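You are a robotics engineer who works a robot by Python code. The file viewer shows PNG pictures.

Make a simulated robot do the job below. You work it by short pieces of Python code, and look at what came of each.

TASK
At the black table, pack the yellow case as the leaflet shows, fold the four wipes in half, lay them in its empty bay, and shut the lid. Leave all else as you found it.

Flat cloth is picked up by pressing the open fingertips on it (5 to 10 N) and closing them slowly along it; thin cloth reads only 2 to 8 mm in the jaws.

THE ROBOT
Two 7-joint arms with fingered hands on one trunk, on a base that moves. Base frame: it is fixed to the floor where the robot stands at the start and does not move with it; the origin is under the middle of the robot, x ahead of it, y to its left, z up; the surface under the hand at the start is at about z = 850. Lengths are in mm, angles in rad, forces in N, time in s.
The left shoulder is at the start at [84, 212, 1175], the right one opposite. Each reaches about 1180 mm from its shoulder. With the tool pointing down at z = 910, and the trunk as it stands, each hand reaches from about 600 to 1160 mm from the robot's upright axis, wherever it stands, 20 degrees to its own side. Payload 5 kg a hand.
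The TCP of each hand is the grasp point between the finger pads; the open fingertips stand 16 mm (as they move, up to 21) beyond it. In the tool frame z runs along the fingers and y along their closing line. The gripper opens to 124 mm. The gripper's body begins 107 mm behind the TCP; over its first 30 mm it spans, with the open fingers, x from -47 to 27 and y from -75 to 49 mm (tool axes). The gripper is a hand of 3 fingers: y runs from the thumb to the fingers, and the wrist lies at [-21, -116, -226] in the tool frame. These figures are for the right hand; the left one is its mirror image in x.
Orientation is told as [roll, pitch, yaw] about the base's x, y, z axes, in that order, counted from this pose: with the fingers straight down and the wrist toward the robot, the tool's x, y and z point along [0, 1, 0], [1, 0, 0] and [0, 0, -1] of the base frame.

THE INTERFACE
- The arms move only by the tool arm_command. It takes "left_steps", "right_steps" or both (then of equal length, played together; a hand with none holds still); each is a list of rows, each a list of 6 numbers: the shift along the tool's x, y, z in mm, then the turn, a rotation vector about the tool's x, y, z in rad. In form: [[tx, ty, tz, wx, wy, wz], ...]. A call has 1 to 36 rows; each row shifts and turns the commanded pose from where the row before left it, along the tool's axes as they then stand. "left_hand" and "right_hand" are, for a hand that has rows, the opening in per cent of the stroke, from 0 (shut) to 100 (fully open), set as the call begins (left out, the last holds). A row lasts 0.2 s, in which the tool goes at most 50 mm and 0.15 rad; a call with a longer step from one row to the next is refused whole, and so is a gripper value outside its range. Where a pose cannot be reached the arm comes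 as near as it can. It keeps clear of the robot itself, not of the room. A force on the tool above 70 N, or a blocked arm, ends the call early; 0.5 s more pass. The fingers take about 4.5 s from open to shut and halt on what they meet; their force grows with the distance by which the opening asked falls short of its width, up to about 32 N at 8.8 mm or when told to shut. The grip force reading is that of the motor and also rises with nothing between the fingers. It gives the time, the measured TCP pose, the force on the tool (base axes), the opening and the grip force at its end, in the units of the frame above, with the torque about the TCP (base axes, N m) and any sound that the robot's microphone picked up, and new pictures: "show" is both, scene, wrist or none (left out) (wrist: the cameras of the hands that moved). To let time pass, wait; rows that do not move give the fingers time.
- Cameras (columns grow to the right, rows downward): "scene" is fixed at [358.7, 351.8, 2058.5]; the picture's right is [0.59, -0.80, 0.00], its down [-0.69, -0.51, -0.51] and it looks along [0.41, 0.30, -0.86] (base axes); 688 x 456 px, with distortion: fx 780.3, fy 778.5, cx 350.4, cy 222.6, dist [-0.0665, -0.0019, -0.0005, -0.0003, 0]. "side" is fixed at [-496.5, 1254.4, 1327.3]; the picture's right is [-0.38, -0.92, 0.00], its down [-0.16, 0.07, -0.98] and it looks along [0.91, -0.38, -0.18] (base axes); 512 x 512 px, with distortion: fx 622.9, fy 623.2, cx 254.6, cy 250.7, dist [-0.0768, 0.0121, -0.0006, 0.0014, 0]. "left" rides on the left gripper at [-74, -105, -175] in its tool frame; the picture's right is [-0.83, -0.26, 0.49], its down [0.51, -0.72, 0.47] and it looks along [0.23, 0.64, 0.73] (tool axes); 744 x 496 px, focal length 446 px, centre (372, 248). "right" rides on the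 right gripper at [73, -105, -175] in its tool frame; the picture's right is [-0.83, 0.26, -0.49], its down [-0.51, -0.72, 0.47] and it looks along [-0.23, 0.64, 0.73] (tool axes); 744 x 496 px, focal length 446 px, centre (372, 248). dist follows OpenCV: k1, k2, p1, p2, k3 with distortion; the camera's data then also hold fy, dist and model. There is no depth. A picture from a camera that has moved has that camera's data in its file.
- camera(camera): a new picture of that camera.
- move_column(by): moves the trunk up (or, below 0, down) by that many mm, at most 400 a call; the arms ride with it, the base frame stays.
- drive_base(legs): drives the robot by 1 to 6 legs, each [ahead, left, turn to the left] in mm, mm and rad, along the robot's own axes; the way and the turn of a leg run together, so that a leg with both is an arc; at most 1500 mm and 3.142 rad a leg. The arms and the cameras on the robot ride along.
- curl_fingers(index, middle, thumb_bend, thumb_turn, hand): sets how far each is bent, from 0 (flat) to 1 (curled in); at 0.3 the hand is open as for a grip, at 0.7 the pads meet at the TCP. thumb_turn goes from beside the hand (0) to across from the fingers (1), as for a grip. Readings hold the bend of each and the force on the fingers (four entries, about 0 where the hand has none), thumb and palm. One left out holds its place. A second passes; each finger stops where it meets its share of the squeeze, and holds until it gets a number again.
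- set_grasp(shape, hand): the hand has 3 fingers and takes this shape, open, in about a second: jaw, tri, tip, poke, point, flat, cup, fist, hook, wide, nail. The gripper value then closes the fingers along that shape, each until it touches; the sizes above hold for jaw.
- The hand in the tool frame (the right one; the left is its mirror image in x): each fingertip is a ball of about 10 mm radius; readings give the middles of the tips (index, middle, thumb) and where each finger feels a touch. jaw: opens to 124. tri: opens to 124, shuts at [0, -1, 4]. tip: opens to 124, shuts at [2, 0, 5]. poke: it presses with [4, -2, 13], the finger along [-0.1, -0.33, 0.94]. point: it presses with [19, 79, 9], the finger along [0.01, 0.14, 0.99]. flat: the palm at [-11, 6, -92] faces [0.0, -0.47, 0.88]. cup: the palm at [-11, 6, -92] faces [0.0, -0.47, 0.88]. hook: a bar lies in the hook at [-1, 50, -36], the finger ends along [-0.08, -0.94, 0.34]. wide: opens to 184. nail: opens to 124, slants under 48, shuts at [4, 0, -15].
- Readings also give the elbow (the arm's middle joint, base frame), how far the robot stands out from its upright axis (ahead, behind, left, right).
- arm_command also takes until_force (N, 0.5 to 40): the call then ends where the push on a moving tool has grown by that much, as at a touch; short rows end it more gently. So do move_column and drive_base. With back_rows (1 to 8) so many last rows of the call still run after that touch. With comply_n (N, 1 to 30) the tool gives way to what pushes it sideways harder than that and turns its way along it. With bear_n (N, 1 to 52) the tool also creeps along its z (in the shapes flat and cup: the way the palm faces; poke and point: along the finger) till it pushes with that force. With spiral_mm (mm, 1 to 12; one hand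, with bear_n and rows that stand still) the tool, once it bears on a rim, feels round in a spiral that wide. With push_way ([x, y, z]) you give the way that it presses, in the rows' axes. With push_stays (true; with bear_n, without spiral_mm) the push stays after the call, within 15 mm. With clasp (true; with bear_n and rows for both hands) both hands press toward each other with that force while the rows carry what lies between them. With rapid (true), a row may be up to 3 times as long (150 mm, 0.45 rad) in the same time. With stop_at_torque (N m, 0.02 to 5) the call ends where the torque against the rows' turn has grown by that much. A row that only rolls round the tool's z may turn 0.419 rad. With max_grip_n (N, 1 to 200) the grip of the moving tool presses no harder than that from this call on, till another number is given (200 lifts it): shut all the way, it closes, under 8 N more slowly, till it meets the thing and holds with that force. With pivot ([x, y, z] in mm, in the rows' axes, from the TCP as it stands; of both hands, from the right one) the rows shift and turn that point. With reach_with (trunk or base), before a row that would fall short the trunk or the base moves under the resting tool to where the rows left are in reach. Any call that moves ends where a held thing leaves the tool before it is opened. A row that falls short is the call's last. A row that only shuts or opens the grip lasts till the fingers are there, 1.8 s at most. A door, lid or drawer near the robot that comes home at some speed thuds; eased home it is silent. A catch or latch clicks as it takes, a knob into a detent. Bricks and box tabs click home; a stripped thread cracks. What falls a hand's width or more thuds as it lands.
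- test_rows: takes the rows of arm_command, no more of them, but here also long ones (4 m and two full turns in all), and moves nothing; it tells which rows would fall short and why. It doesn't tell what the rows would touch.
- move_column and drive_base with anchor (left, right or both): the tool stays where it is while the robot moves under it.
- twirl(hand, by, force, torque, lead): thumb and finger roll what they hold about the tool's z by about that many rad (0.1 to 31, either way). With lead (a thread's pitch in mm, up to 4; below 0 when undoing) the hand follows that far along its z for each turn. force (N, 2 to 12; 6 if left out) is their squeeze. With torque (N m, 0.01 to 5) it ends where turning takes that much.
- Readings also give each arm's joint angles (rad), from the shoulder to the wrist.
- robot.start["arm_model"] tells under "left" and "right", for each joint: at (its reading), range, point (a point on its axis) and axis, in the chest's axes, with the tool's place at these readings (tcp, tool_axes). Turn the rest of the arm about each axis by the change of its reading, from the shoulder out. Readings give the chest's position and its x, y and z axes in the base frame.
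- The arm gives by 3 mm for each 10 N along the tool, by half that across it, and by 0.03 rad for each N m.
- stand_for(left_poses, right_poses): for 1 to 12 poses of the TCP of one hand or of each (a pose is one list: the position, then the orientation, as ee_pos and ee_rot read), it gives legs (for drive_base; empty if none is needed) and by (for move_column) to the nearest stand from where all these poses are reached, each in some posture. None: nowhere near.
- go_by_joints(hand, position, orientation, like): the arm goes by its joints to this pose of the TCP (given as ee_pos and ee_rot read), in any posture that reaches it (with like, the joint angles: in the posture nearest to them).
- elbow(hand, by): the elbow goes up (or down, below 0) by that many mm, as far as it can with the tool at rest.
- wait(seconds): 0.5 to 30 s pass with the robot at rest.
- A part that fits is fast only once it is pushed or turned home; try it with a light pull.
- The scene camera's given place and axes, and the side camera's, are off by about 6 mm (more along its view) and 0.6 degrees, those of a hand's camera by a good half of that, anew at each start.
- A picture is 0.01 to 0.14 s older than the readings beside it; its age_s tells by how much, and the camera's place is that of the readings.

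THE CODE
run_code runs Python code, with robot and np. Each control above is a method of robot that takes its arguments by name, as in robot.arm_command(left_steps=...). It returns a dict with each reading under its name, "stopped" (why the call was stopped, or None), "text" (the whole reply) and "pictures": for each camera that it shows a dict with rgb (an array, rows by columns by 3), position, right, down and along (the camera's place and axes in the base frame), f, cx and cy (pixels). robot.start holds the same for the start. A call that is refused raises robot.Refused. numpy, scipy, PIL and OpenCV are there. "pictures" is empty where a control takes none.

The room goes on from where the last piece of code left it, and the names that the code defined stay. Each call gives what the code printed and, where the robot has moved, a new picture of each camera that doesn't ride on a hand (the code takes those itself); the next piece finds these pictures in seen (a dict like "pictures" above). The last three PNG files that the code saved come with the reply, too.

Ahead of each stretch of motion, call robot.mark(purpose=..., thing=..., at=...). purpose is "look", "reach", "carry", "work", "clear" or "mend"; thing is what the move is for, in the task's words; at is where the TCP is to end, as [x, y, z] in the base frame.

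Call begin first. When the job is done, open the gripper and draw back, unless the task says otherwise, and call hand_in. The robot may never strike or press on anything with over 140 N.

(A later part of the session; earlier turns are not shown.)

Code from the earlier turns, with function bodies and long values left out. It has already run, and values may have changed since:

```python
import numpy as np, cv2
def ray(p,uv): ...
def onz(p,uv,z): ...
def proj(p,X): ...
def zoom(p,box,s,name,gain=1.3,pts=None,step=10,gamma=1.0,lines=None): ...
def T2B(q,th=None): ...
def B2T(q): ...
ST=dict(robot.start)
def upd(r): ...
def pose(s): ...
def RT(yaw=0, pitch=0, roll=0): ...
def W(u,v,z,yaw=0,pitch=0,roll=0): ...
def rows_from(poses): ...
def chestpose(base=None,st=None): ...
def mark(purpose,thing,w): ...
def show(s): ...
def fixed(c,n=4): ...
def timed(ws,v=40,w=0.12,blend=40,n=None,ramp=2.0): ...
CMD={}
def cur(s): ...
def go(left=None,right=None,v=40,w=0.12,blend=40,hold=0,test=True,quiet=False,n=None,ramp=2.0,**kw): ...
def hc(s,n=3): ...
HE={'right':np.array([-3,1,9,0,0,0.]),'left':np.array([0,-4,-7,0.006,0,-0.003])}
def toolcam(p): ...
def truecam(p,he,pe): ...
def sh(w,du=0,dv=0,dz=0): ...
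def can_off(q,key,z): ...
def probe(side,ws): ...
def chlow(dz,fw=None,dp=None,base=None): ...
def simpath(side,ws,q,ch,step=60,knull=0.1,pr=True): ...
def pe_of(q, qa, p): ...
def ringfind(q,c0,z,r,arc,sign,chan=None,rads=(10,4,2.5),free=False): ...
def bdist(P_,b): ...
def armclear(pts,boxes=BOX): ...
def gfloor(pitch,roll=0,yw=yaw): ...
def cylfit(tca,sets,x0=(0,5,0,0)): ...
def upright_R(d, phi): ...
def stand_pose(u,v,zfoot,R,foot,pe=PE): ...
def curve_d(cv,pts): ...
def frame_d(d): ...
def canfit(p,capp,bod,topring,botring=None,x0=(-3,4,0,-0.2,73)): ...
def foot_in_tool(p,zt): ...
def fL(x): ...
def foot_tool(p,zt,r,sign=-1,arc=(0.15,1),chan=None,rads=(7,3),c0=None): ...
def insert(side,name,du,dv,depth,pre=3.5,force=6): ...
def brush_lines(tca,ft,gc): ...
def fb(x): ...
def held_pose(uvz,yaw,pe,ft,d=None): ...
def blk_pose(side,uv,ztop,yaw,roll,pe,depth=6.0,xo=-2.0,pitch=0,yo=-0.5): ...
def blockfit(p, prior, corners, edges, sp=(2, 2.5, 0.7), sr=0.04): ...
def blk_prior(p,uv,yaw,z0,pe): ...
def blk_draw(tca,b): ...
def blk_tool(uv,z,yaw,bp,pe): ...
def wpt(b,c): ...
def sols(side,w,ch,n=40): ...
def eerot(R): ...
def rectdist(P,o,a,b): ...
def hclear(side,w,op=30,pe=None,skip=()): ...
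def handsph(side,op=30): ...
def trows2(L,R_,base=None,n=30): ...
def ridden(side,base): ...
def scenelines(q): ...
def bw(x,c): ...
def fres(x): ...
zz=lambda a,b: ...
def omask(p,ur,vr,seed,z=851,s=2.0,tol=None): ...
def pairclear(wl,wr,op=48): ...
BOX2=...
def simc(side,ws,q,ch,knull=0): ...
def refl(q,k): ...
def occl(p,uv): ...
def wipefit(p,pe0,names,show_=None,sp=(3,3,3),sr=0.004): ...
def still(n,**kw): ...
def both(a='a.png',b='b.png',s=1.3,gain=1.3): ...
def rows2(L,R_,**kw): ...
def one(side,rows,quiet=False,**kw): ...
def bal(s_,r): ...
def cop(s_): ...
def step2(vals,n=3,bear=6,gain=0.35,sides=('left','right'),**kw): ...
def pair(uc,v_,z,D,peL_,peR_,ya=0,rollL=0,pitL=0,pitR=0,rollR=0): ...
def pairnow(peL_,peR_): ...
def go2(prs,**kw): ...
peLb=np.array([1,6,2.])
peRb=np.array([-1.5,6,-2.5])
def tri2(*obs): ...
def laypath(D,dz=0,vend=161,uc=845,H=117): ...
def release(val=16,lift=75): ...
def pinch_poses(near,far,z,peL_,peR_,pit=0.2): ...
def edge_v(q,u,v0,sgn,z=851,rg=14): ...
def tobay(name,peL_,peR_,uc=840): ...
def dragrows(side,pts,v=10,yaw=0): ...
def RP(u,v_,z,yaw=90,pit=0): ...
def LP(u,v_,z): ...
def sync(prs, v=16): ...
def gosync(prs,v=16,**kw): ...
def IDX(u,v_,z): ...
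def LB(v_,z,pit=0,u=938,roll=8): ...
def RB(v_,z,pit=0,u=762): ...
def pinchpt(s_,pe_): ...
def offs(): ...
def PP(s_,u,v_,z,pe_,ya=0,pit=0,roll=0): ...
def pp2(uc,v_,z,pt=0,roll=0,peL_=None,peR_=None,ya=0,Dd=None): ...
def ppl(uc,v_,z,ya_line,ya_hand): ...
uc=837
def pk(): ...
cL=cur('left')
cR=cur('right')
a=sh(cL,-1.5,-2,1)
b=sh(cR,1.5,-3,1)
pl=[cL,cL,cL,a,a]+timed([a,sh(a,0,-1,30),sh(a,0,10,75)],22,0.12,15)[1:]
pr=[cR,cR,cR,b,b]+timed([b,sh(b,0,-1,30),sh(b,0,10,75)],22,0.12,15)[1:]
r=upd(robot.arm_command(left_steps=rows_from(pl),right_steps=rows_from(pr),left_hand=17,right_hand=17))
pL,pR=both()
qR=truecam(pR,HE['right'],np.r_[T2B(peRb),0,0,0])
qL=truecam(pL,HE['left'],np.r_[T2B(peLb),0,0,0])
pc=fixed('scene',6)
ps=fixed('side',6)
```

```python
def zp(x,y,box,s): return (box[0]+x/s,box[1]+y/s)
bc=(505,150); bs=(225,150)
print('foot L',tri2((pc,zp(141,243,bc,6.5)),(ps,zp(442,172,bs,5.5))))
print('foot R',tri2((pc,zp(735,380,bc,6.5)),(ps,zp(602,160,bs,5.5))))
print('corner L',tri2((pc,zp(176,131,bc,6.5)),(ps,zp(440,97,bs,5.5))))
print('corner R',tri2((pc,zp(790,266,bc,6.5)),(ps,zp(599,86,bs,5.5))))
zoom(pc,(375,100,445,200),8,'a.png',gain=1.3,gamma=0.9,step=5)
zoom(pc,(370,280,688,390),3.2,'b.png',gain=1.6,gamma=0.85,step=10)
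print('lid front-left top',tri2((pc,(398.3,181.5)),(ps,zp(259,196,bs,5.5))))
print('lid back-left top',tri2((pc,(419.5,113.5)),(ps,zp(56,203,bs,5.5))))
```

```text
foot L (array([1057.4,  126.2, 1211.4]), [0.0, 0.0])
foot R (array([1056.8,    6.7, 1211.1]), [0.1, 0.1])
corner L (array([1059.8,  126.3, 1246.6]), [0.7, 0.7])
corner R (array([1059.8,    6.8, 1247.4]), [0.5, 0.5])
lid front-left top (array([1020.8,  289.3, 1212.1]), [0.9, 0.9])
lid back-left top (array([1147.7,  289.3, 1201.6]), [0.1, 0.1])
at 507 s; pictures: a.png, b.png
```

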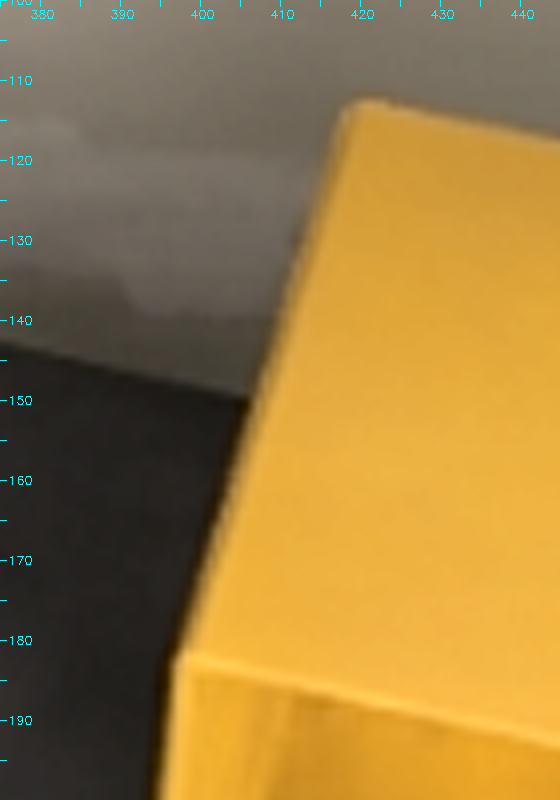

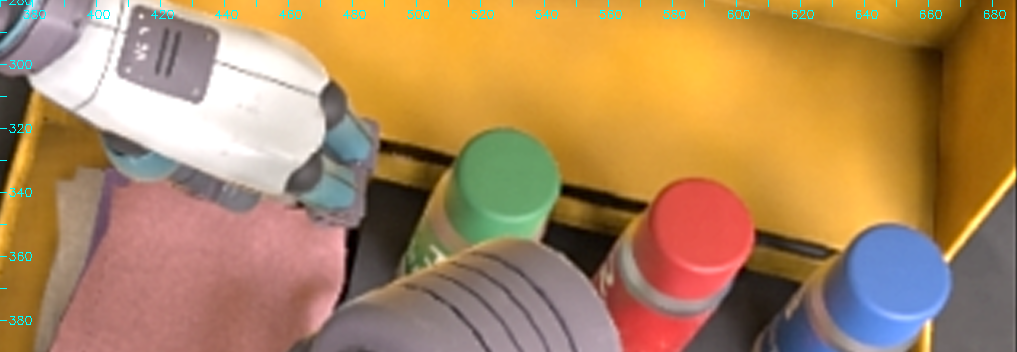

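```python
def uz(*obs):
    A=[];b=[]
    for p,px in obs:
        o,d=ray(p,px); o=B2T(o); d=B2T(d); n=np.array([d[2],-d[0]]); n/=np.linalg.norm(n); A.append(n); b.append(n@o[[0,2]])
    x=np.linalg.lstsq(np.array(A),np.array(b),rcond=None)[0]; return x.round(1),(np.array(A)@x-b).round(1)
zoom(pL,(300,300,420,496),4,'c.png',gain=1.6,gamma=0.8,step=10)
zoom(pR,(590,420,700,496),6,'d.png',gain=1.3,gamma=0.9,step=10)
print(uz((pc,zp(430,154,(370,280),3.2)),(pc,zp(790,244,(370,280),3.2)),(qL,(455/1.3,620/1.3)),(qL,(453/1.3,450/1.3)),(qR,(830/1.3,633/1.3))))
print(BOX2)
print([ (j['range']) for j in robot.start['arm_model']['right']['joints']] if 'joints' in robot.start['arm_model']['right'] else robot.start['arm_model']['right'])
```

```text
(array([989.5, 916. ]), array([ 1.1, -0. , -0.2, -2.4,  1.6]))
{'table': ((536, -360, 810), (1336, 1036, 850)), 'case': ((690, -157, 850), (988, 291, 911)), 'small': ((825, -125, 850), (865, 90, 966)), 'cans': ((911, -134, 850), (966, 97, 1025)), 'lid': ((992, -158, 904), (1150, 291, 1250))}
{'at': [2.43491, 0.29322, -1.5029, 1.4762, -1.89037, 1.50936, -1.95843], 'range': [[-1.15192, 2.96706], [-0.40143, 2.56563], [-2.56563, 2.56563], [0.03491, 2.51327], [-2.86234, 2.86234], [-2.00713, 2.00713], [-3.00197, 3.00197]], 'point': [[20.0, -128.0, 0.0], [20.0, -211.7, 0.0], [109.2, -253.2, 104.5], [322.2, -315.7, 357.8], [371.4, -198.8, 429.7], [429.5, 78.6, 529.0], [480.9, 78.5, 509.2]], 'axis': [[0.0, -1.0, 0.0], [0.7605, 0.0, -0.6493], [0.6216, -0.2891, 0.728], [-0.7715, -0.065, 0.6329], [0.1937, 0.9236, 0.3309], [-0.3329, 0.3792, -0.8633], [0.933, -0.0003, -0.3599]], 'slides': [False, False, False, False, False, False, False], 'tcp': [647.0, 99.9, 398.8], 'tool_axes': [[0.0007, 1.0, 0.0012], [0.8489, -0.0012, 0.5285], [0.5285, 0.0006, -0.8489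]]}
at 507 s; pictures: c.png, d.png
```

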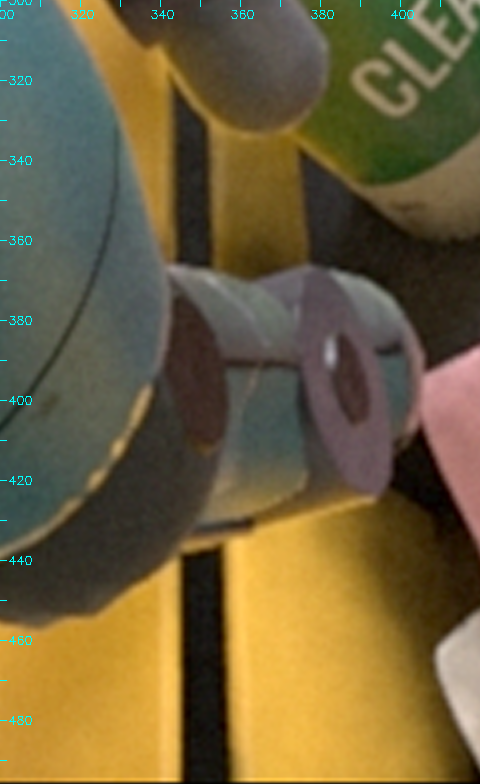

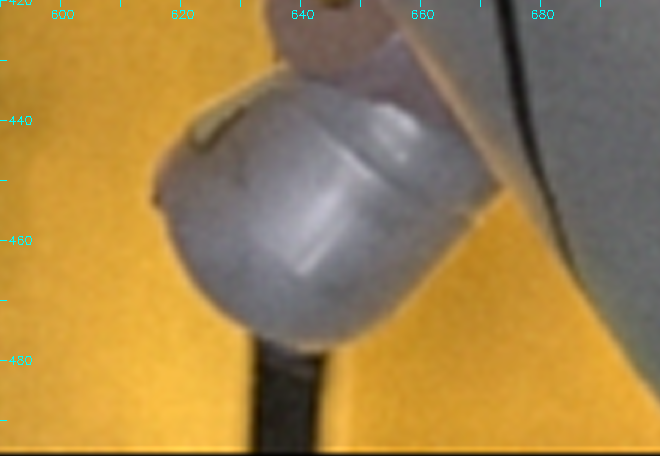

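```python
HG=np.array([991.5,912.]); BAR=np.array([1060.,1247.])
def barpos(th):
    a,b=BAR-HG; c,s=np.cos(np.radians(th)),np.sin(np.radians(th)); return HG+np.array([a*c-b*s,a*s+b*c])
def lidpose(th,pit,v_=66,deep=5,pe_=np.zeros(3),back=0,yaw=0):
    u,z=barpos(th); R=RT(yaw,pit,0); return (T2B(np.array([u,v_,z])-pe_)+R@np.array([4,0,deep-back]),R)
print(barpos(0),barpos(45),barpos(95), B2T(RT(0,30,0)[:,2]).round(2))
ch=chestpose(); q0=np.array(ST['right_joint angles'])
for p0,p1,vv in [(15,60,66),(15,65,55),(20,70,60)]:
    print('---',p0,p1,vv)
    ws=[W(770,130,1130,60,0,0),W(900,90,1290,20,10,0),lidpose(0,p0,vv,back=60),lidpose(0,p0,vv)]+[lidpose(t,p0+(p1-p0)*t/95,vv) for t in (15,30,45,60,70,80,88,95)]+[lidpose(95,p1,vv,back=60)]
    simc('right',[cur('right')]+ws,q0,ch,0.1)
    print(robot.test_rows(right_steps=rows_from([pose('right')]+ws))['text'])
```

```text
[1060. 1247.] [ 803.06 1197.32] [651.8  951.04] [ 0.5   0.   -0.87]
--- 15 60 66
   [ 770.  130. 1130.] [ 2.14  0.96 -1.2   1.87  1.96 -1.34 -0.4 ] err 0 elb [ 377. -193. 1194.] (175, 'fore', 'lid')
   [ 900.   90. 1290.] [ 2.3   0.8  -1.13  1.63  1.57 -1.33  0.21] err 0 elb [ 435. -160. 1253.] (231, 'fore', 'lid')
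   [1046.   70. 1300.] [ 2.31  0.58 -1.17  1.33  1.22 -1.27  0.43] err 0 elb [ 520.  -96. 1267.] (199, 'fore', 'lid')
   [1061.   70. 1242.] [ 2.22  0.59 -1.17  1.36  1.17 -1.21  0.45] err 0 elb [ 523. -100. 1233.] (141, 'fore', 'lid')
   [ 973.   70. 1249.] [ 2.16  0.79 -1.11  1.72  1.09 -1.19  0.62] err 0 elb [ 448. -158. 1207.] (202, 'fore', 'lid')
   [ 886.   70. 1232.] [ 2.07  0.99 -1.05  2.03  0.99 -1.13  0.76] err 0 elb [ 362. -199. 1179.] (275, 'fore', 'lid')
   [ 806.   70. 1193.] [ 1.92  1.2  -1.    2.29  0.83 -1.    0.93] err 0 elb [ 262. -222. 1155.] (320, 'elbow', 'table')
   [ 739.   70. 1135.] [ 1.69  1.42 -0.99  2.49  0.47 -0.81  1.2 ] err 0 elb [ 156. -222. 1152.] (297, 'fore', 'case')
   [ 704.   70. 1088.] [ 1.51  1.54 -1.03  2.51  0.03 -0.72  1.51] err 43 elb [ 100. -214. 1166.] (241, 'fore', 'table')
   [ 677.   70. 1035.] [ 1.36  1.6  -1.16  2.51 -0.51 -0.73  1.86] err 58 elb [  77. -208. 1175.] (173, 'fore', 'table')
   [663.  70. 989.] [ 1.26  1.59 -1.26  2.51 -0.86 -0.82  2.06] err 35 elb [  81. -209. 1163.] (130, 'fore', 'table')
   [656.  70. 949.] [ 1.16  1.54 -1.32  2.51 -1.11 -0.9   2.17] err 0 elb [  91. -211. 1140.] (108, 'fore', 'table')
   [604.  70. 979.] [ 1.13  1.71 -1.33  2.51 -1.19 -0.93  2.27] err 64 elb [  47. -198. 1206.] (148, 'fore', 'table')
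right hand would fall short: row 9, 10, 11, 12, 13 (row 9: joint 4 at its end (1 is at the shoulder); short by 50.0 mm and 0.07 rad; the last pose is in reach with the trunk moved by 100.0 mm; with reach_with the robot looks for a place from which the rows are in reach)
right fingertips at the last pose, as now bent (base frame): [[550.0, 294.0, 993.0], [494.0, 256.0, 1002.0], [529.0, 284.0, 957.0]]
--- 15 65 55
   [ 770.  130. 1130.] [ 2.14  0.96 -1.2   1.87  1.96 -1.34 -0.4 ] err 0 elb [ 377. -193. 1194.] (175, 'fore', 'lid')
   [ 900.   90. 1290.] [ 2.3   0.8  -1.13  1.63  1.57 -1.33  0.21] err 0 elb [ 435. -160. 1253.] (231, 'fore', 'lid')
   [1046.   59. 1300.] [ 2.3   0.59 -1.17  1.32  1.23 -1.26  0.41] err 0 elb [ 517.  -99. 1266.] (199, 'fore', 'lid')
   [1061.   59. 1242.] [ 2.22  0.6  -1.17  1.35  1.18 -1.21  0.43] err 0 elb [ 521. -103. 1232.] (141, 'fore', 'lid')
   [ 973.   59. 1249.] [ 2.15  0.8  -1.11  1.72  1.09 -1.17  0.6 ] err 0 elb [ 442. -162. 1204.] (203, 'fore', 'lid')
   [ 886.   59. 1232.] [ 2.05  1.01 -1.04  2.03  0.98 -1.09  0.76] err 0 elb [ 352. -202. 1174.] (276, 'fore', 'lid')
   [ 806.   59. 1193.] [ 1.89  1.23 -0.99  2.29  0.79 -0.94  0.94] err 0 elb [ 247. -223. 1152.] (327, 'elbow', 'table')
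   [ 739.   59. 1135.] [ 1.64  1.45 -0.97  2.49  0.35 -0.74  1.27] err 0 elb [ 140. -221. 1154.] (288, 'fore', 'case')
   [ 704.   59. 1088.] [ 1.45  1.57 -1.03  2.51 -0.17 -0.68  1.66] err 34 elb [  90. -212. 1172.] (228, 'fore', 'table')
   [ 678.   59. 1035.] [ 1.32  1.61 -1.17  2.51 -0.71 -0.75  2.01] err 39 elb [  74. -207. 1177.] (161, 'fore', 'table')
   [663.  59. 990.] [ 1.22  1.58 -1.27  2.51 -1.04 -0.86  2.18] err 9 elb [  81. -209. 1161.] (125, 'fore', 'table')
   [656.  59. 949.] [ 1.13  1.53 -1.32  2.46 -1.26 -0.96  2.28] err 0 elb [  92. -210. 1135.] (95, 'fore', 'table')
   [602.  59. 974.] [ 1.08  1.68 -1.34  2.51 -1.34 -1.02  2.35] err 28 elb [  54. -201. 1195.] (146, 'fore', 'table')
right hand would fall short: row 9, 10, 11, 12, 13 (row 9: joint 4 at its end (1 is at the shoulder); short by 45.0 mm and 0.07 rad; the last pose is in reach with the trunk moved by 50.0 mm; with reach_with the robot looks for a place from which the rows are in reach)
right fingertips at the last pose, as now bent (base frame): [[550.0, 282.0, 991.0], [494.0, 244.0, 994.0], [533.0, 273.0, 952.0]]
--- 20 70 60
   [ 770.  130. 1130.] [ 2.14  0.96 -1.2   1.87  1.96 -1.34 -0.4 ] err 0 elb [ 377. -193. 1194.] (175, 'fore', 'lid')
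   [ 900.   90. 1290.] [ 2.3   0.8  -1.13  1.63  1.57 -1.33  0.21] err 0 elb [ 435. -160. 1253.] (231, 'fore', 'lid')
   [1041.   64. 1299.] [ 2.27  0.63 -1.15  1.42  1.17 -1.19  0.48] err 0 elb [ 504. -114. 1251.] (195, 'fore', 'lid')
   [1062.   64. 1242.] [ 2.19  0.63 -1.15  1.43  1.11 -1.14  0.49] err 0 elb [ 510. -113. 1218.] (136, 'fore', 'lid')
   [ 973.   64. 1249.] [ 2.12  0.83 -1.09  1.77  1.01 -1.1   0.65] err 0 elb [ 432. -168. 1192.] (203, 'fore', 'lid')
   [ 886.   64. 1232.] [ 2.    1.03 -1.03  2.07  0.87 -1.03  0.82] err 0 elb [ 343. -205. 1163.] (278, 'elbow', 'table')
   [ 807.   64. 1194.] [ 1.82  1.24 -0.97  2.33  0.64 -0.89  1.03] err 0 elb [ 239. -223. 1142.] (318, 'fore', 'table')
   [ 740.   64. 1136.] [ 1.54  1.46 -0.94  2.51  0.14 -0.73  1.42] err 0 elb [ 136. -220. 1148.] (273, 'fore', 'table')
   [ 704.   64. 1088.] [ 1.35  1.56 -1.    2.51 -0.4  -0.72  1.81] err 37 elb [  92. -212. 1166.] (206, 'fore', 'table')
   [ 678.   64. 1035.] [ 1.21  1.59 -1.13  2.51 -0.88 -0.82  2.1 ] err 31 elb [  82. -210. 1166.] (144, 'fore', 'table')
   [664.  64. 990.] [ 1.11  1.55 -1.21  2.51 -1.18 -0.93  2.23] err 0 elb [  89. -210. 1145.] (112, 'fore', 'table')
   [657.  64. 949.] [ 1.02  1.49 -1.25  2.43 -1.37 -1.03  2.31] err 0 elb [  99. -210. 1115.] (82, 'fore', 'table')
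   [600.  64. 970.] [ 0.96  1.63 -1.28  2.51 -1.45 -1.11  2.37] err 7 elb [  67. -205. 1174.] (140, 'fore', 'table')
right hand would fall short: row 9, 10, 11, 12, 13 (row 9: joint 4 at its end (1 is at the shoulder); short by 57.0 mm and 0.087 rad; the last pose is in reach with the trunk moved by 50.0 mm; with reach_with the robot looks for a place from which the rows are in reach)
right fingertips at the last pose, as now bent (base frame): [[545.0, 286.0, 987.0], [489.0, 247.0, 985.0], [531.0, 278.0, 947.0]]
at 507 s; pictures: scene, side
```

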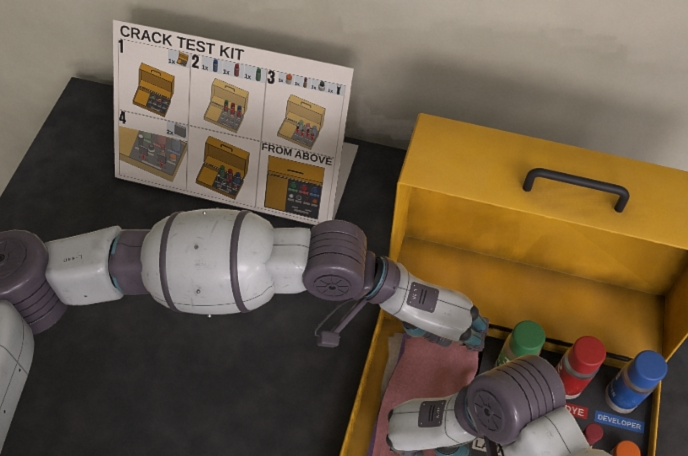

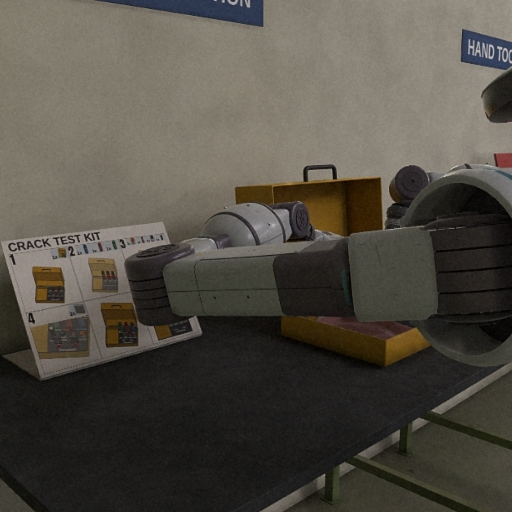

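```python
mark('clear','pink wipe',sh(cur('right'),0,0,140))
r=upd(robot.move_column(by=140)); CMD.clear()
print(r['stopped']); show('left'); show('right'); print(ST['chest position'],ST['chest axes'],ST['trunk travel left (down, up)'],B2T(np.array(ST['chest position'])))
pL,pR=both()
```

```text
None
left T [ 926.3  155.6 1107.6] yaw/pitch/roll [-90.1  20.2   8.2] F [ 0.8 -0.3  0.6] open 22.9 grip 0.1 q [ 1.38  0.44 -0.9   1.56  1.38 -1.   -0.5 ] elb [ 735.  714. 1129.]
right T [ 752.8  157.4 1110.9] yaw/pitch/roll [ 90.  -11.7  -0.1] F [ 0.4  0.1 -0.2] open 22.9 grip 0.1 q [ 1.47  0.7  -0.93  1.79  1.68 -1.7  -0.86] elb [ 420. -119. 1189.]
[27.9, 519.4, 1331.0] [[0.9495, 0.0567, -0.3086], [-0.0596, 0.9982, 0.0001], [0.308, 0.0183, 0.9512]] [-510.0, 54.0] [ 216.32  473.03 1331.  ]
at 510 s; pictures: scene, side, a.png, b.png
```

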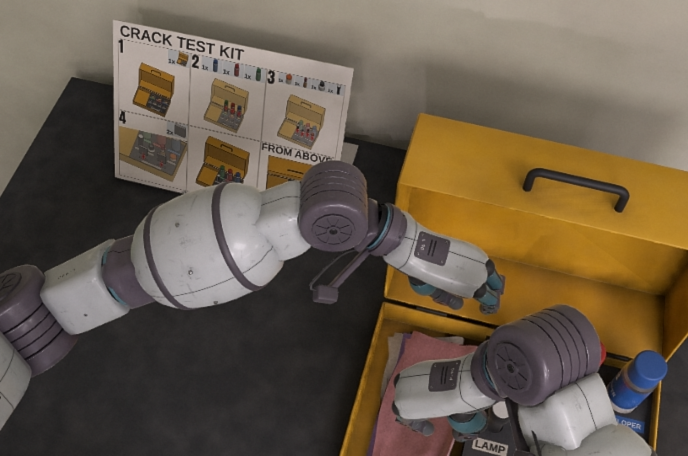

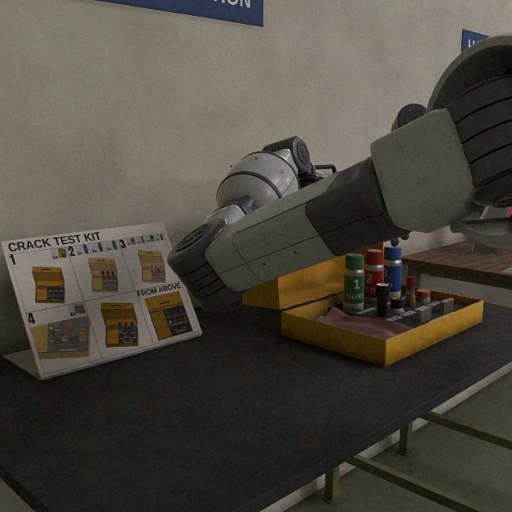

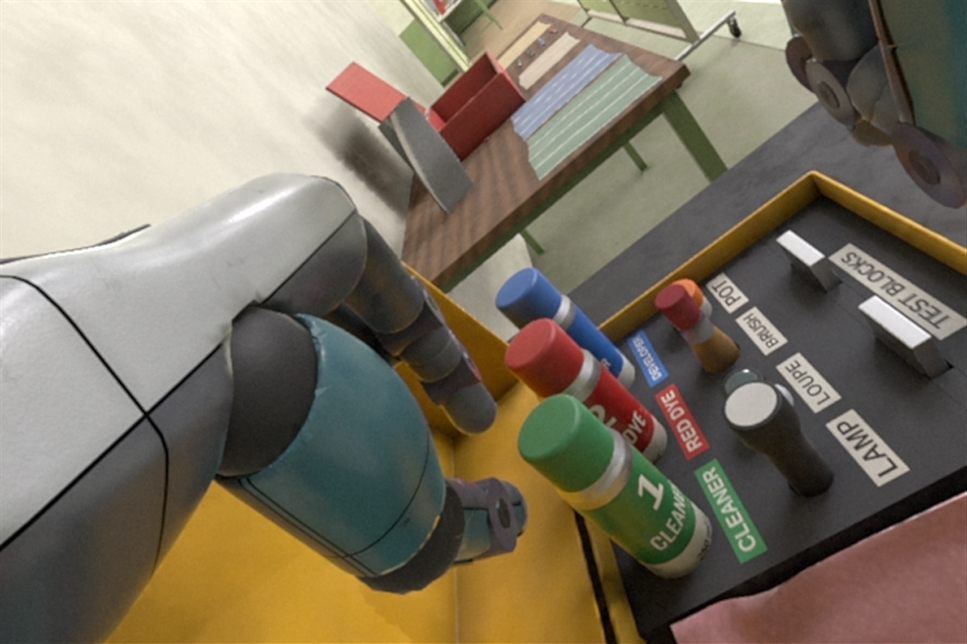

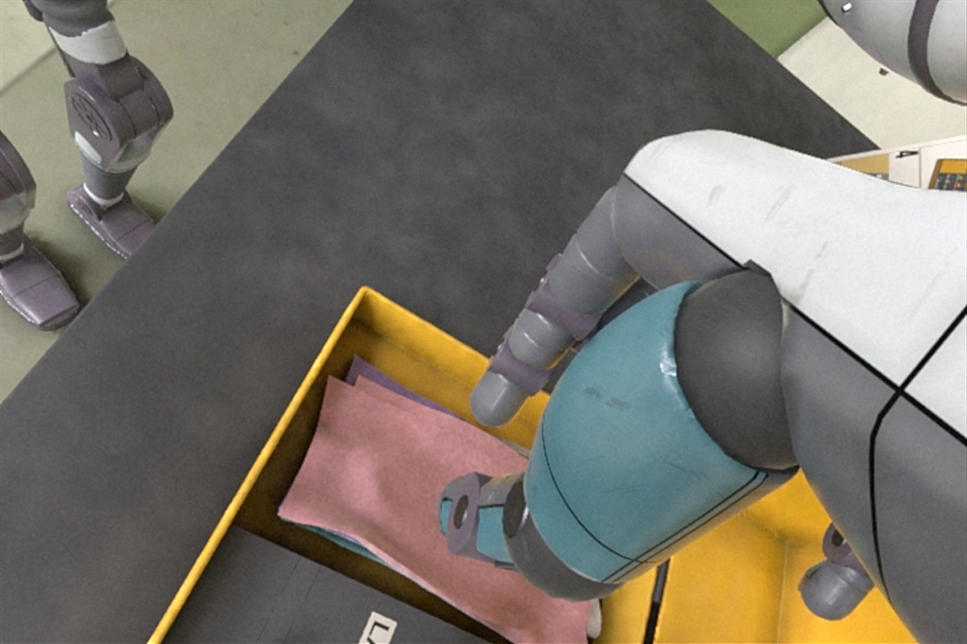

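```python
ps=fixed('side',8); zoom(ps,(275,235,495,370),4.5,'c.png',gain=2.2,gamma=0.8,step=10)
pL4=hc('left',4); pR4=hc('right',4)
zoom(pL4,(440,330,744,496),3.3,'a.png',gain=1.6,gamma=0.8,step=20)
zoom(pR4,(190,250,500,496),3.2,'b.png',gain=1.3,gamma=0.85,step=20)
ch=chestpose(); q0=np.array(ST['right_joint angles'])
for p0,p1,vv in [(15,60,62)]:
    print('---',p0,p1,vv)
    ws=[W(800,130,1200,55,0,0),W(930,85,1310,15,10,0),lidpose(0,p0,vv,back=60),lidpose(0,p0,vv)]+[lidpose(t,p0+(p1-p0)*t/95,vv) for t in (15,30,45,60,70,80,88,95)]+[lidpose(95,p1,vv,back=60)]
    simc('right',[cur('right')]+ws,q0,ch,0.1)
    print(robot.test_rows(right_steps=rows_from([pose('right')]+ws))['text'])
```

```text
--- 15 60 62
   [ 800.  130. 1200.] [ 1.6   0.83 -0.97  1.77  1.7  -1.39 -0.39] err 0 elb [ 386. -155. 1249.] (193, 'fore', 'lid')
   [ 930.   85. 1310.] [ 1.8   0.75 -1.04  1.61  1.33 -1.25  0.24] err 0 elb [ 427. -138. 1312.] (245, 'fore', 'lid')
   [1046.   66. 1300.] [ 1.83  0.59 -1.11  1.37  1.06 -1.14  0.43] err 0 elb [ 490.  -90. 1317.] (200, 'fore', 'lid')
   [1061.   66. 1242.] [ 1.76  0.58 -1.13  1.35  1.02 -1.07  0.43] err 0 elb [ 492.  -87. 1289.] (141, 'fore', 'lid')
   [ 973.   66. 1249.] [ 1.68  0.79 -1.09  1.72  0.91 -1.04  0.62] err 0 elb [ 408. -146. 1268.] (202, 'fore', 'lid')
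   [ 886.   66. 1232.] [ 1.55  0.99 -1.05  2.01  0.75 -0.95  0.79] err 0 elb [ 316. -184. 1247.] (275, 'fore', 'lid')
   [ 806.   66. 1193.] [ 1.35  1.17 -1.    2.24  0.49 -0.82  1.01] err 0 elb [ 219. -202. 1233.] (346, 'fore', 'case')
   [ 739.   66. 1135.] [ 1.03  1.32 -0.93  2.38 -0.01 -0.69  1.37] err 0 elb [ 133. -203. 1230.] (297, 'fore', 'case')
   [ 704.   66. 1088.] [ 0.77  1.37 -0.87  2.4  -0.46 -0.66  1.68] err 0 elb [  95. -198. 1226.] (247, 'fore', 'table')
   [ 677.   66. 1035.] [ 0.55  1.36 -0.85  2.35 -0.9  -0.7   1.97] err 0 elb [  75. -190. 1209.] (188, 'fore', 'table')
   [663.  66. 989.] [ 0.43  1.31 -0.84  2.28 -1.19 -0.74  2.15] err 0 elb [  66. -180. 1180.] (143, 'fore', 'table')
   [656.  66. 949.] [ 0.36  1.25 -0.85  2.19 -1.41 -0.78  2.28] err 0 elb [  61. -167. 1147.] (108, 'fore', 'table')
   [604.  66. 979.] [ 0.26  1.39 -0.84  2.31 -1.42 -0.9   2.31] err 0 elb [  42. -183. 1212.] (168, 'fore', 'table')
every row is in reach
right fingertips at the last pose, as now bent (base frame): [[550.0, 290.0, 996.0], [494.0, 252.0, 1005.0], [529.0, 279.0, 960.0]]
at 510 s; pictures: scene, side, c.png, a.png, b.png
```

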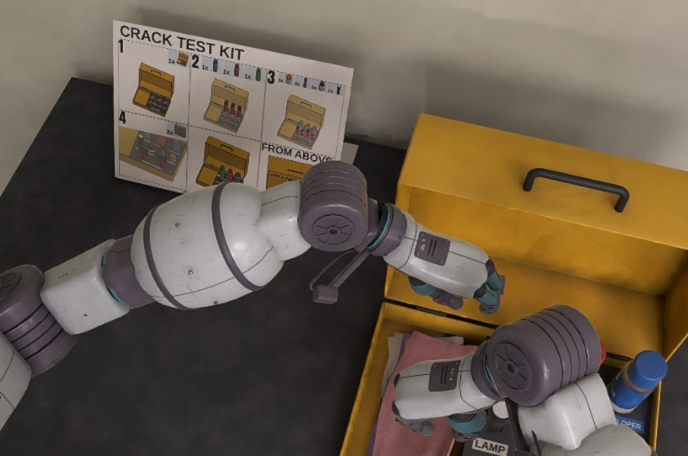

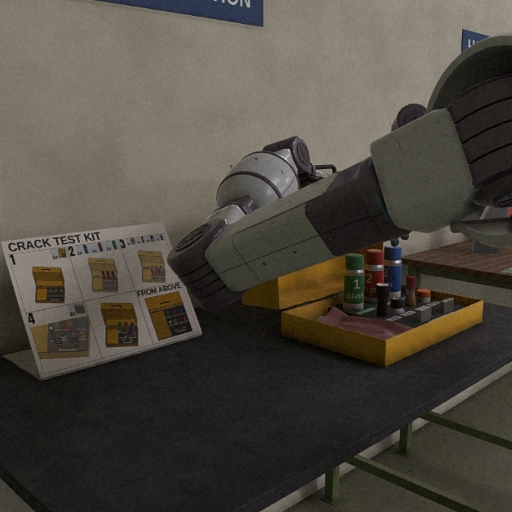

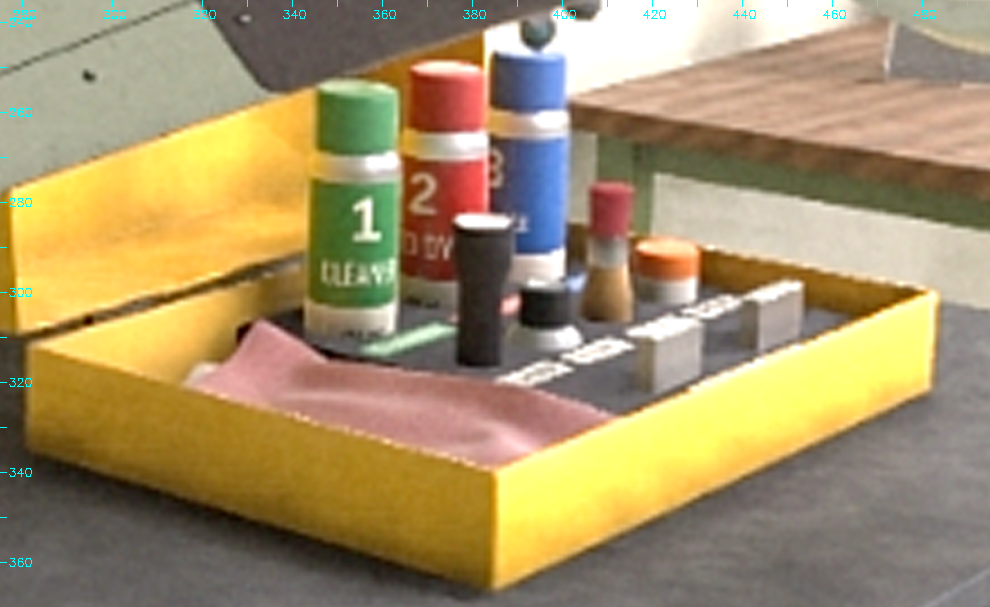

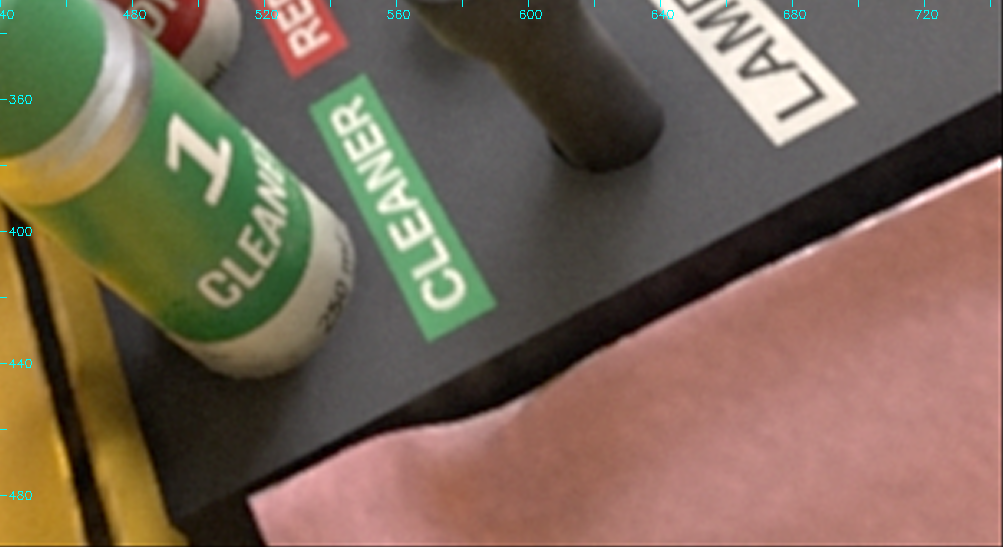

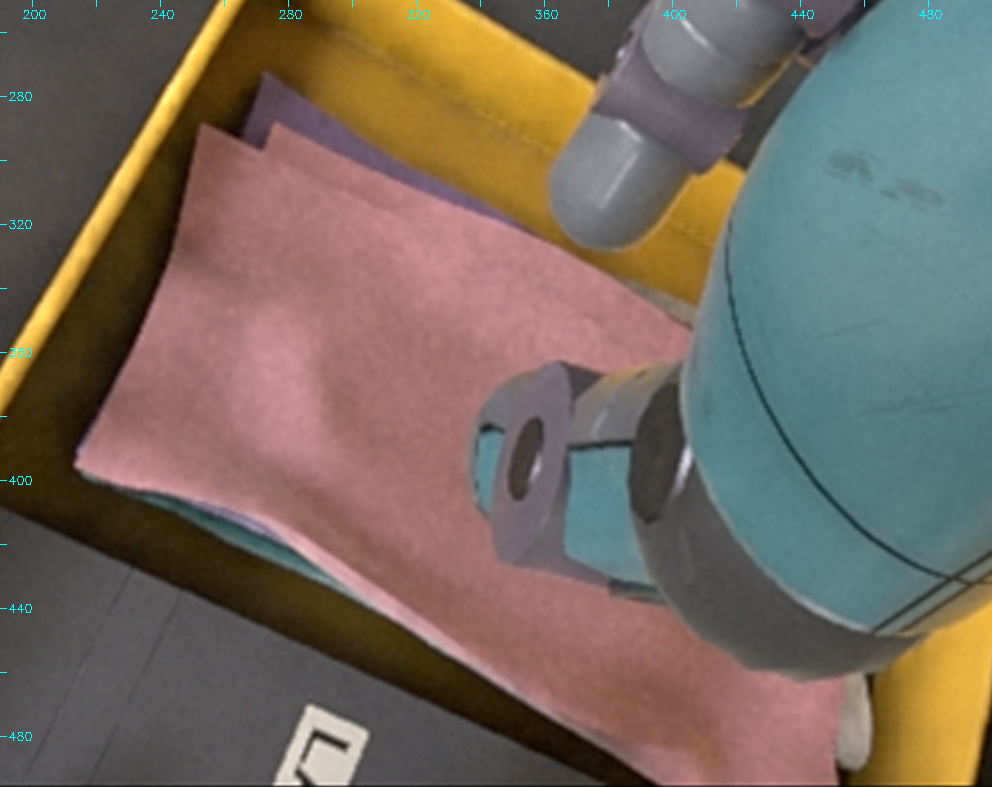

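```python
qL=truecam(pL4,HE['left'],np.r_[T2B(peLb),0,0,0]); qR=truecam(pR4,HE['right'],np.r_[T2B(peRb),0,0,0])
print('far fold corner',tri2((ps,zp(261,320,(275,235),4.5)),(qL,zp(248,497,(440,330),3.3))))
print('foam corner',B2T(onz(qL,zp(172,520,(440,330),3.3),888)).round(),B2T(onz(qL,zp(1000,95,(440,330),3.3),888)).round())
pc=fixed('scene',6); zoom(pc,(350,310,500,456),6,'d.png',gain=1.7,gamma=0.85,step=10)
for px in [(400,370),(480,380),(560,398),(610,414)]:
    o,d=ray(ps,zp(*px,(275,235),4.5)); o=B2T(o); d=B2T(d); print((o+d*(135-o[1])/d[1]).round())
```

```text
far fold corner (array([958.9, 126.9, 897.8]), [0.1, 0.1])
foam corner [983. 117. 888.] [778. 121. 888.]
[857. 135. 891.]
[805. 135. 896.]
[756. 135. 897.]
[726. 135. 895.]
at 510 s; pictures: d.png
```

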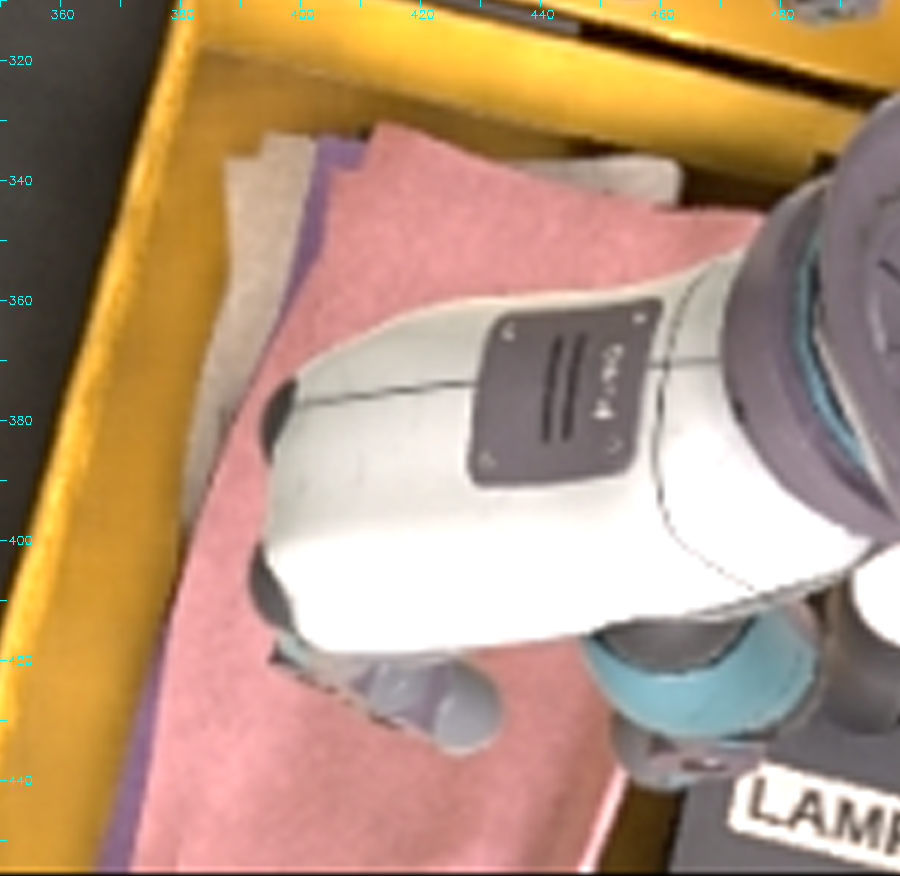

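```python
peH=np.array([0.,5,-1])
pre=lidpose(0,15,64,pe_=peH,back=50)
wR=[W(795,130,1205,58,0,0),W(925,82,1305,15,10,0),pre]
wL=[W(880,330,1115,-85,16,5),W(770,620,1100,-50,10,0)]
cL,cR=cur('left'),cur('right'); ch=chestpose()
simc('left',[cL]+wL,np.array(ST['left_joint angles']),ch,0.1)
n=max(len(timed([cL]+wL,34,0.11,60))-1,len(timed([cR]+wR,34,0.11,60))-1)
PLs=timed([cL]+wL,34,0.11,60,n); PRs=timed([cR]+wR,34,0.11,60,n)
print(n,[pairclear(a,b,124) for a,b in zip(PLs,PRs)])
print([hclear('left',a,60,peLb)[0] for a in PLs[:8]]); print([hclear('right',b,100,peH)[0] for b in PRs[::2]])
print(robot.test_rows(left_steps=rows_from(PLs),right_steps=rows_from(PRs))['text'])
```

```text
[ 880.  330. 1115.] [ 1.28  0.79 -0.82  1.9   1.44 -1.05 -0.33] err 0 elb [ 692.  877. 1143.] (76, 'fore', 'lid')
   [ 770.  620. 1100.] [ 0.89  1.69 -0.69  2.41  1.29 -0.63  0.37] err 0 elb [ 453. 1121. 1368.] (215, 'elbow', 'table')
18 [89, 86, 80, 64, 39, 23, 22, 49, 89, 137, 186, 237, 289, 343, 389, 422, 448, 465, 473]
[(58, 'lidtop', 18), (61, 'lidtop', 18), (67, 'lidtop', 18), (75, 'lidL', 18), (83, 'lidL', 17), (94, 'lidL', 17), (95, 'lidL', 6), (101, 'lidL', 7)]
[(162, 'lamp', 12), (175, 'lamp', 12), (188, 'lidtop', 9), (155, 'lidtop', 8), (123, 'lidtop', 8), (96, 'lidtop', 7), (84, 'lidtop', 6), (81, 'lidtop', 6), (80, 'lidtop', 12), (55, 'lidtop', 12)]
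every row is in reach
left fingertips at the last pose, as now bent (base frame): [[506.0, 847.0, 1102.0], [482.0, 876.0, 1159.0], [469.0, 869.0, 1096.0]]
right fingertips at the last pose, as now bent (base frame): [[970.0, 452.0, 1294.0], [938.0, 423.0, 1348.0], [932.0, 435.0, 1285.0]]
at 510 s; pictures: scene, side
```

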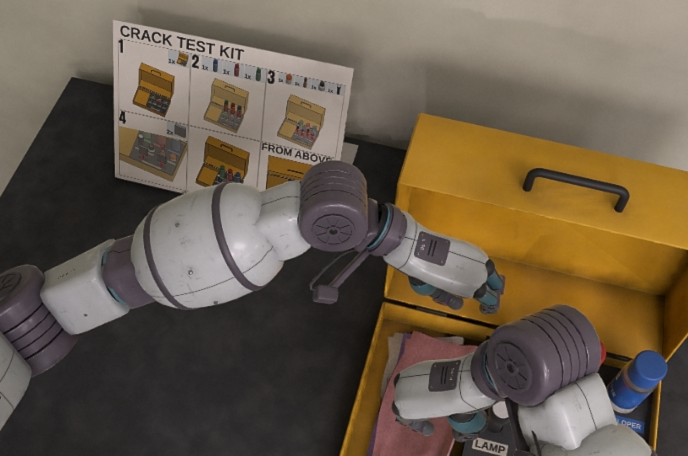

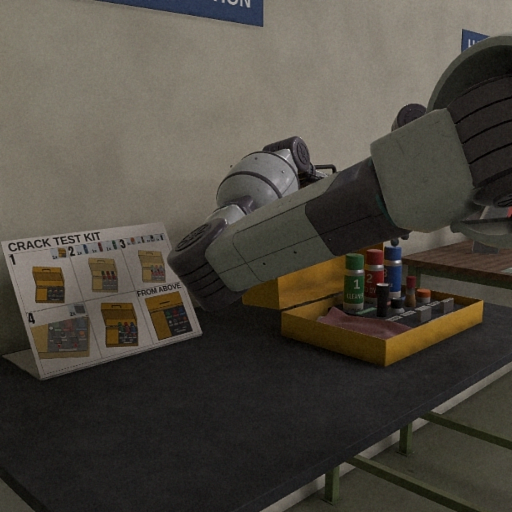

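```python
wR=[W(752,125,1210,62,-2,0),W(915,80,1305,15,10,0),pre]
wL=[W(915,340,1125,-85,16,5),W(860,600,1170,-65,10,0)]
simc('left',[cL]+wL,np.array(ST['left_joint angles']),ch,0.1)
simc('right',[cR]+wR,np.array(ST['right_joint angles']),ch,0.1)
n=max(len(timed([cL]+wL,34,0.11,60))-1,len(timed([cR]+wR,34,0.11,60))-1)
PLs=timed([cL]+wL,34,0.11,60,n); PRs=timed([cR]+wR,34,0.11,60,n)
pcs=[pairclear(a,b,124) for a,b in zip(PLs,PRs)]; print(n,pcs)
hl=[hclear('left',a,70,peLb)[0] for a in PLs]; print(min(hl))
if min(pcs)>40 and min(hl)[0]>30:
    mark('reach','lid',pre)
    r=upd(robot.set_grasp(shape='jaw',hand='right')); CMD.clear()
    r=go(left=wL,right=wR,v=34,w=0.11,blend=60,left_hand=100,right_hand=40)
    pR=hc('right',3); zoom(pR,(0,0,744,496),1.3,'b.png',gain=1.2,gamma=0.9,step=20)
    print(ST['right_fingertips'])
```

```text
[ 915.  340. 1125.] [ 1.31  0.77 -0.81  1.81  1.49 -1.08 -0.41] err 0 elb [ 698.  870. 1149.] (73, 'fore', 'lid')
   [ 860.  600. 1170.] [ 1.11  1.38 -0.61  2.1   1.7  -1.   -0.2 ] err 0 elb [ 540. 1080. 1268.] (227, 'elbow', 'table')
   [ 752.  125. 1210.] [ 1.58  0.87 -0.91  1.84  1.77 -1.48 -0.46] err 0 elb [ 366. -165. 1248.] (220, 'fore', 'lid')
   [ 915.   80. 1305.] [ 1.79  0.78 -1.03  1.65  1.33 -1.25  0.25] err 0 elb [ 413. -146. 1308.] (269, 'fore', 'lid')
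   [1048.   63. 1291.] [ 1.82  0.59 -1.11  1.36  1.06 -1.13  0.42] err 0 elb [ 490.  -91. 1312.] (191, 'fore', 'lid')
18 [89, 91, 95, 89, 78, 72, 66, 79, 99, 129, 165, 207, 251, 297, 344, 379, 391, 401, 406]
(58, 'lidtop', 18)
  > left joints allow a turn about the tool's z of: [2.967, -2.793]
  > right joints allow a turn about the tool's z of: [2.269, -1.571]
left T [ 859.1  599.5 1171. ] yaw/pitch/roll [-65.   10.1   0.1] F [ 0.  -0.2  0.2] open 118.0 grip 0.1 q [ 1.1   1.37 -0.58  2.1   1.7  -1.01 -0.19] elb [ 540. 1079. 1264.]
right T [1048.1   62.3 1291.7] yaw/pitch/roll [-0.  14.8  0.2] F [-0.2  0.7 -0.6] open 49.2 grip 0.0 q [ 1.71  0.53 -0.9   1.35  0.95 -1.24  0.35] elb [ 505.  -71. 1271.]
[[8.6, 33.4, 5.8], [-14.6, 35.4, 4.9], [-1.0, -35.7, 4.2]]
at 515 s; pictures: scene, side, b.png
```

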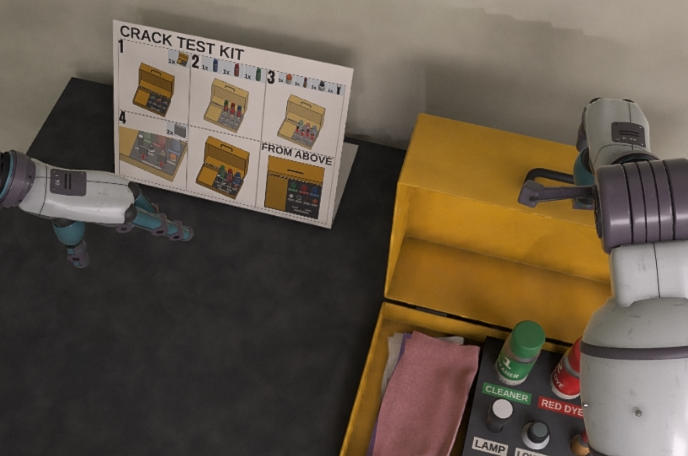

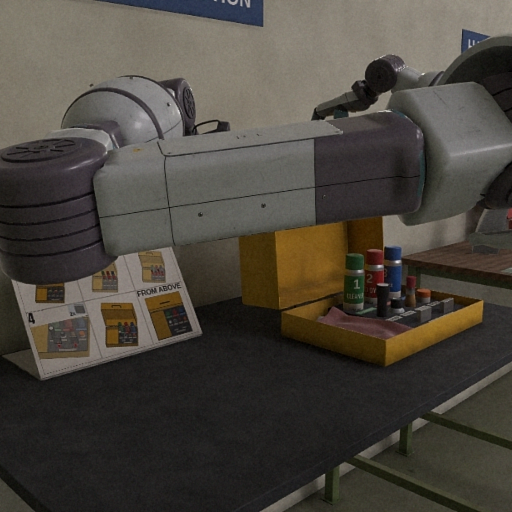

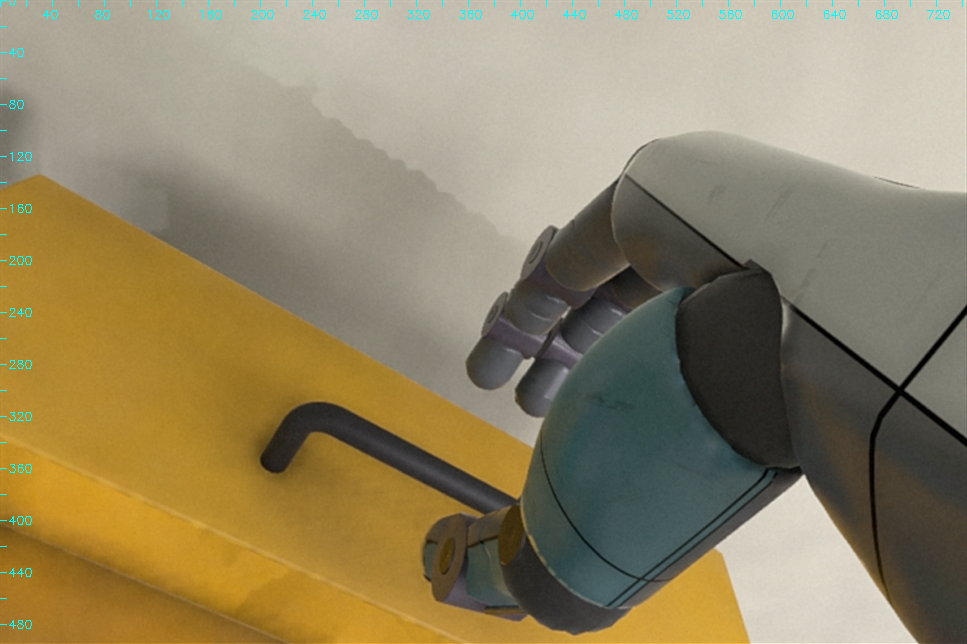

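```python
from scipy.optimize import least_squares
pts=[((1149,290.5,1202),(41,174)),((1057.2,126.2,1210.5),(275,460)),((1149,-157.5,1202),(719,551)),((1060,126.3,1247),(305,406))]
lines=[(((1060,120,1247),(1060,20,1247)),[(360,431),(420,462),(490,498)]),(((1020.3,280,1212),(1020.3,100,1212)),[(5,434),(200,540),(385,640)]),(((1149,280,1202),(1149,-100,1202)),[(200,262),(450,399)])]
def res(x):
    q=truecam(pR,HE['right'],np.r_[T2B(x[:3]),x[3:]]); out=[]
    for X,px in pts: out+=list(proj(q,T2B(X))[0]-np.array(px)/1.3)
    for (A,B),pxs in lines:
        a,b=proj(q,[T2B(A),T2B(B)]); nrm=np.array([-(b-a)[1],(b-a)[0]]); nrm/=np.linalg.norm(nrm)
        out+=[float((np.array(px)/1.3-a)@nrm) for px in pxs]
    return np.r_[out,x[:3]/6,x[3:]/0.006]
s=least_squares(res,np.zeros(6)); print(s.x.round(3),s.fun.round(1))
q=truecam(pR,HE['right'],np.r_[T2B(s.x[:3]),s.x[3:]])
zoom(pR,(0,100,600,496),1.6,'b.png',gain=1.3,gamma=0.9,step=20,lines=[proj(q,[T2B(x) for x in [(1057,126.2,1211),(1060,126.3,1247),(1060,6.8,1247)]]),proj(q,[T2B(x) for x in [(1020.3,290.5,1212),(1149,290.5,1202),(1149,-157.5,1202)]]),proj(q,[T2B(x) for x in [(1020.3,290.5,1212),(1020.3,100,1212)]])])
pc=fixed('scene',6); zoom(pc,(330,300,620,456),3.4,'d.png',gain=1.6,gamma=0.85,step=10)
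```

```text
[ 4.    3.8  -6.15 -0.    0.    0.01] [-3.9 -3.4 -2.9  2.8  4.7  6.4  1.4  2.2 -4.1 -4.6 -5.3 -4.2  7.6 18.3 -0.2 -3.2  0.7  0.6 -1.  -0.3  0.5  1.5]
at 515 s; pictures: b.png, d.png
```

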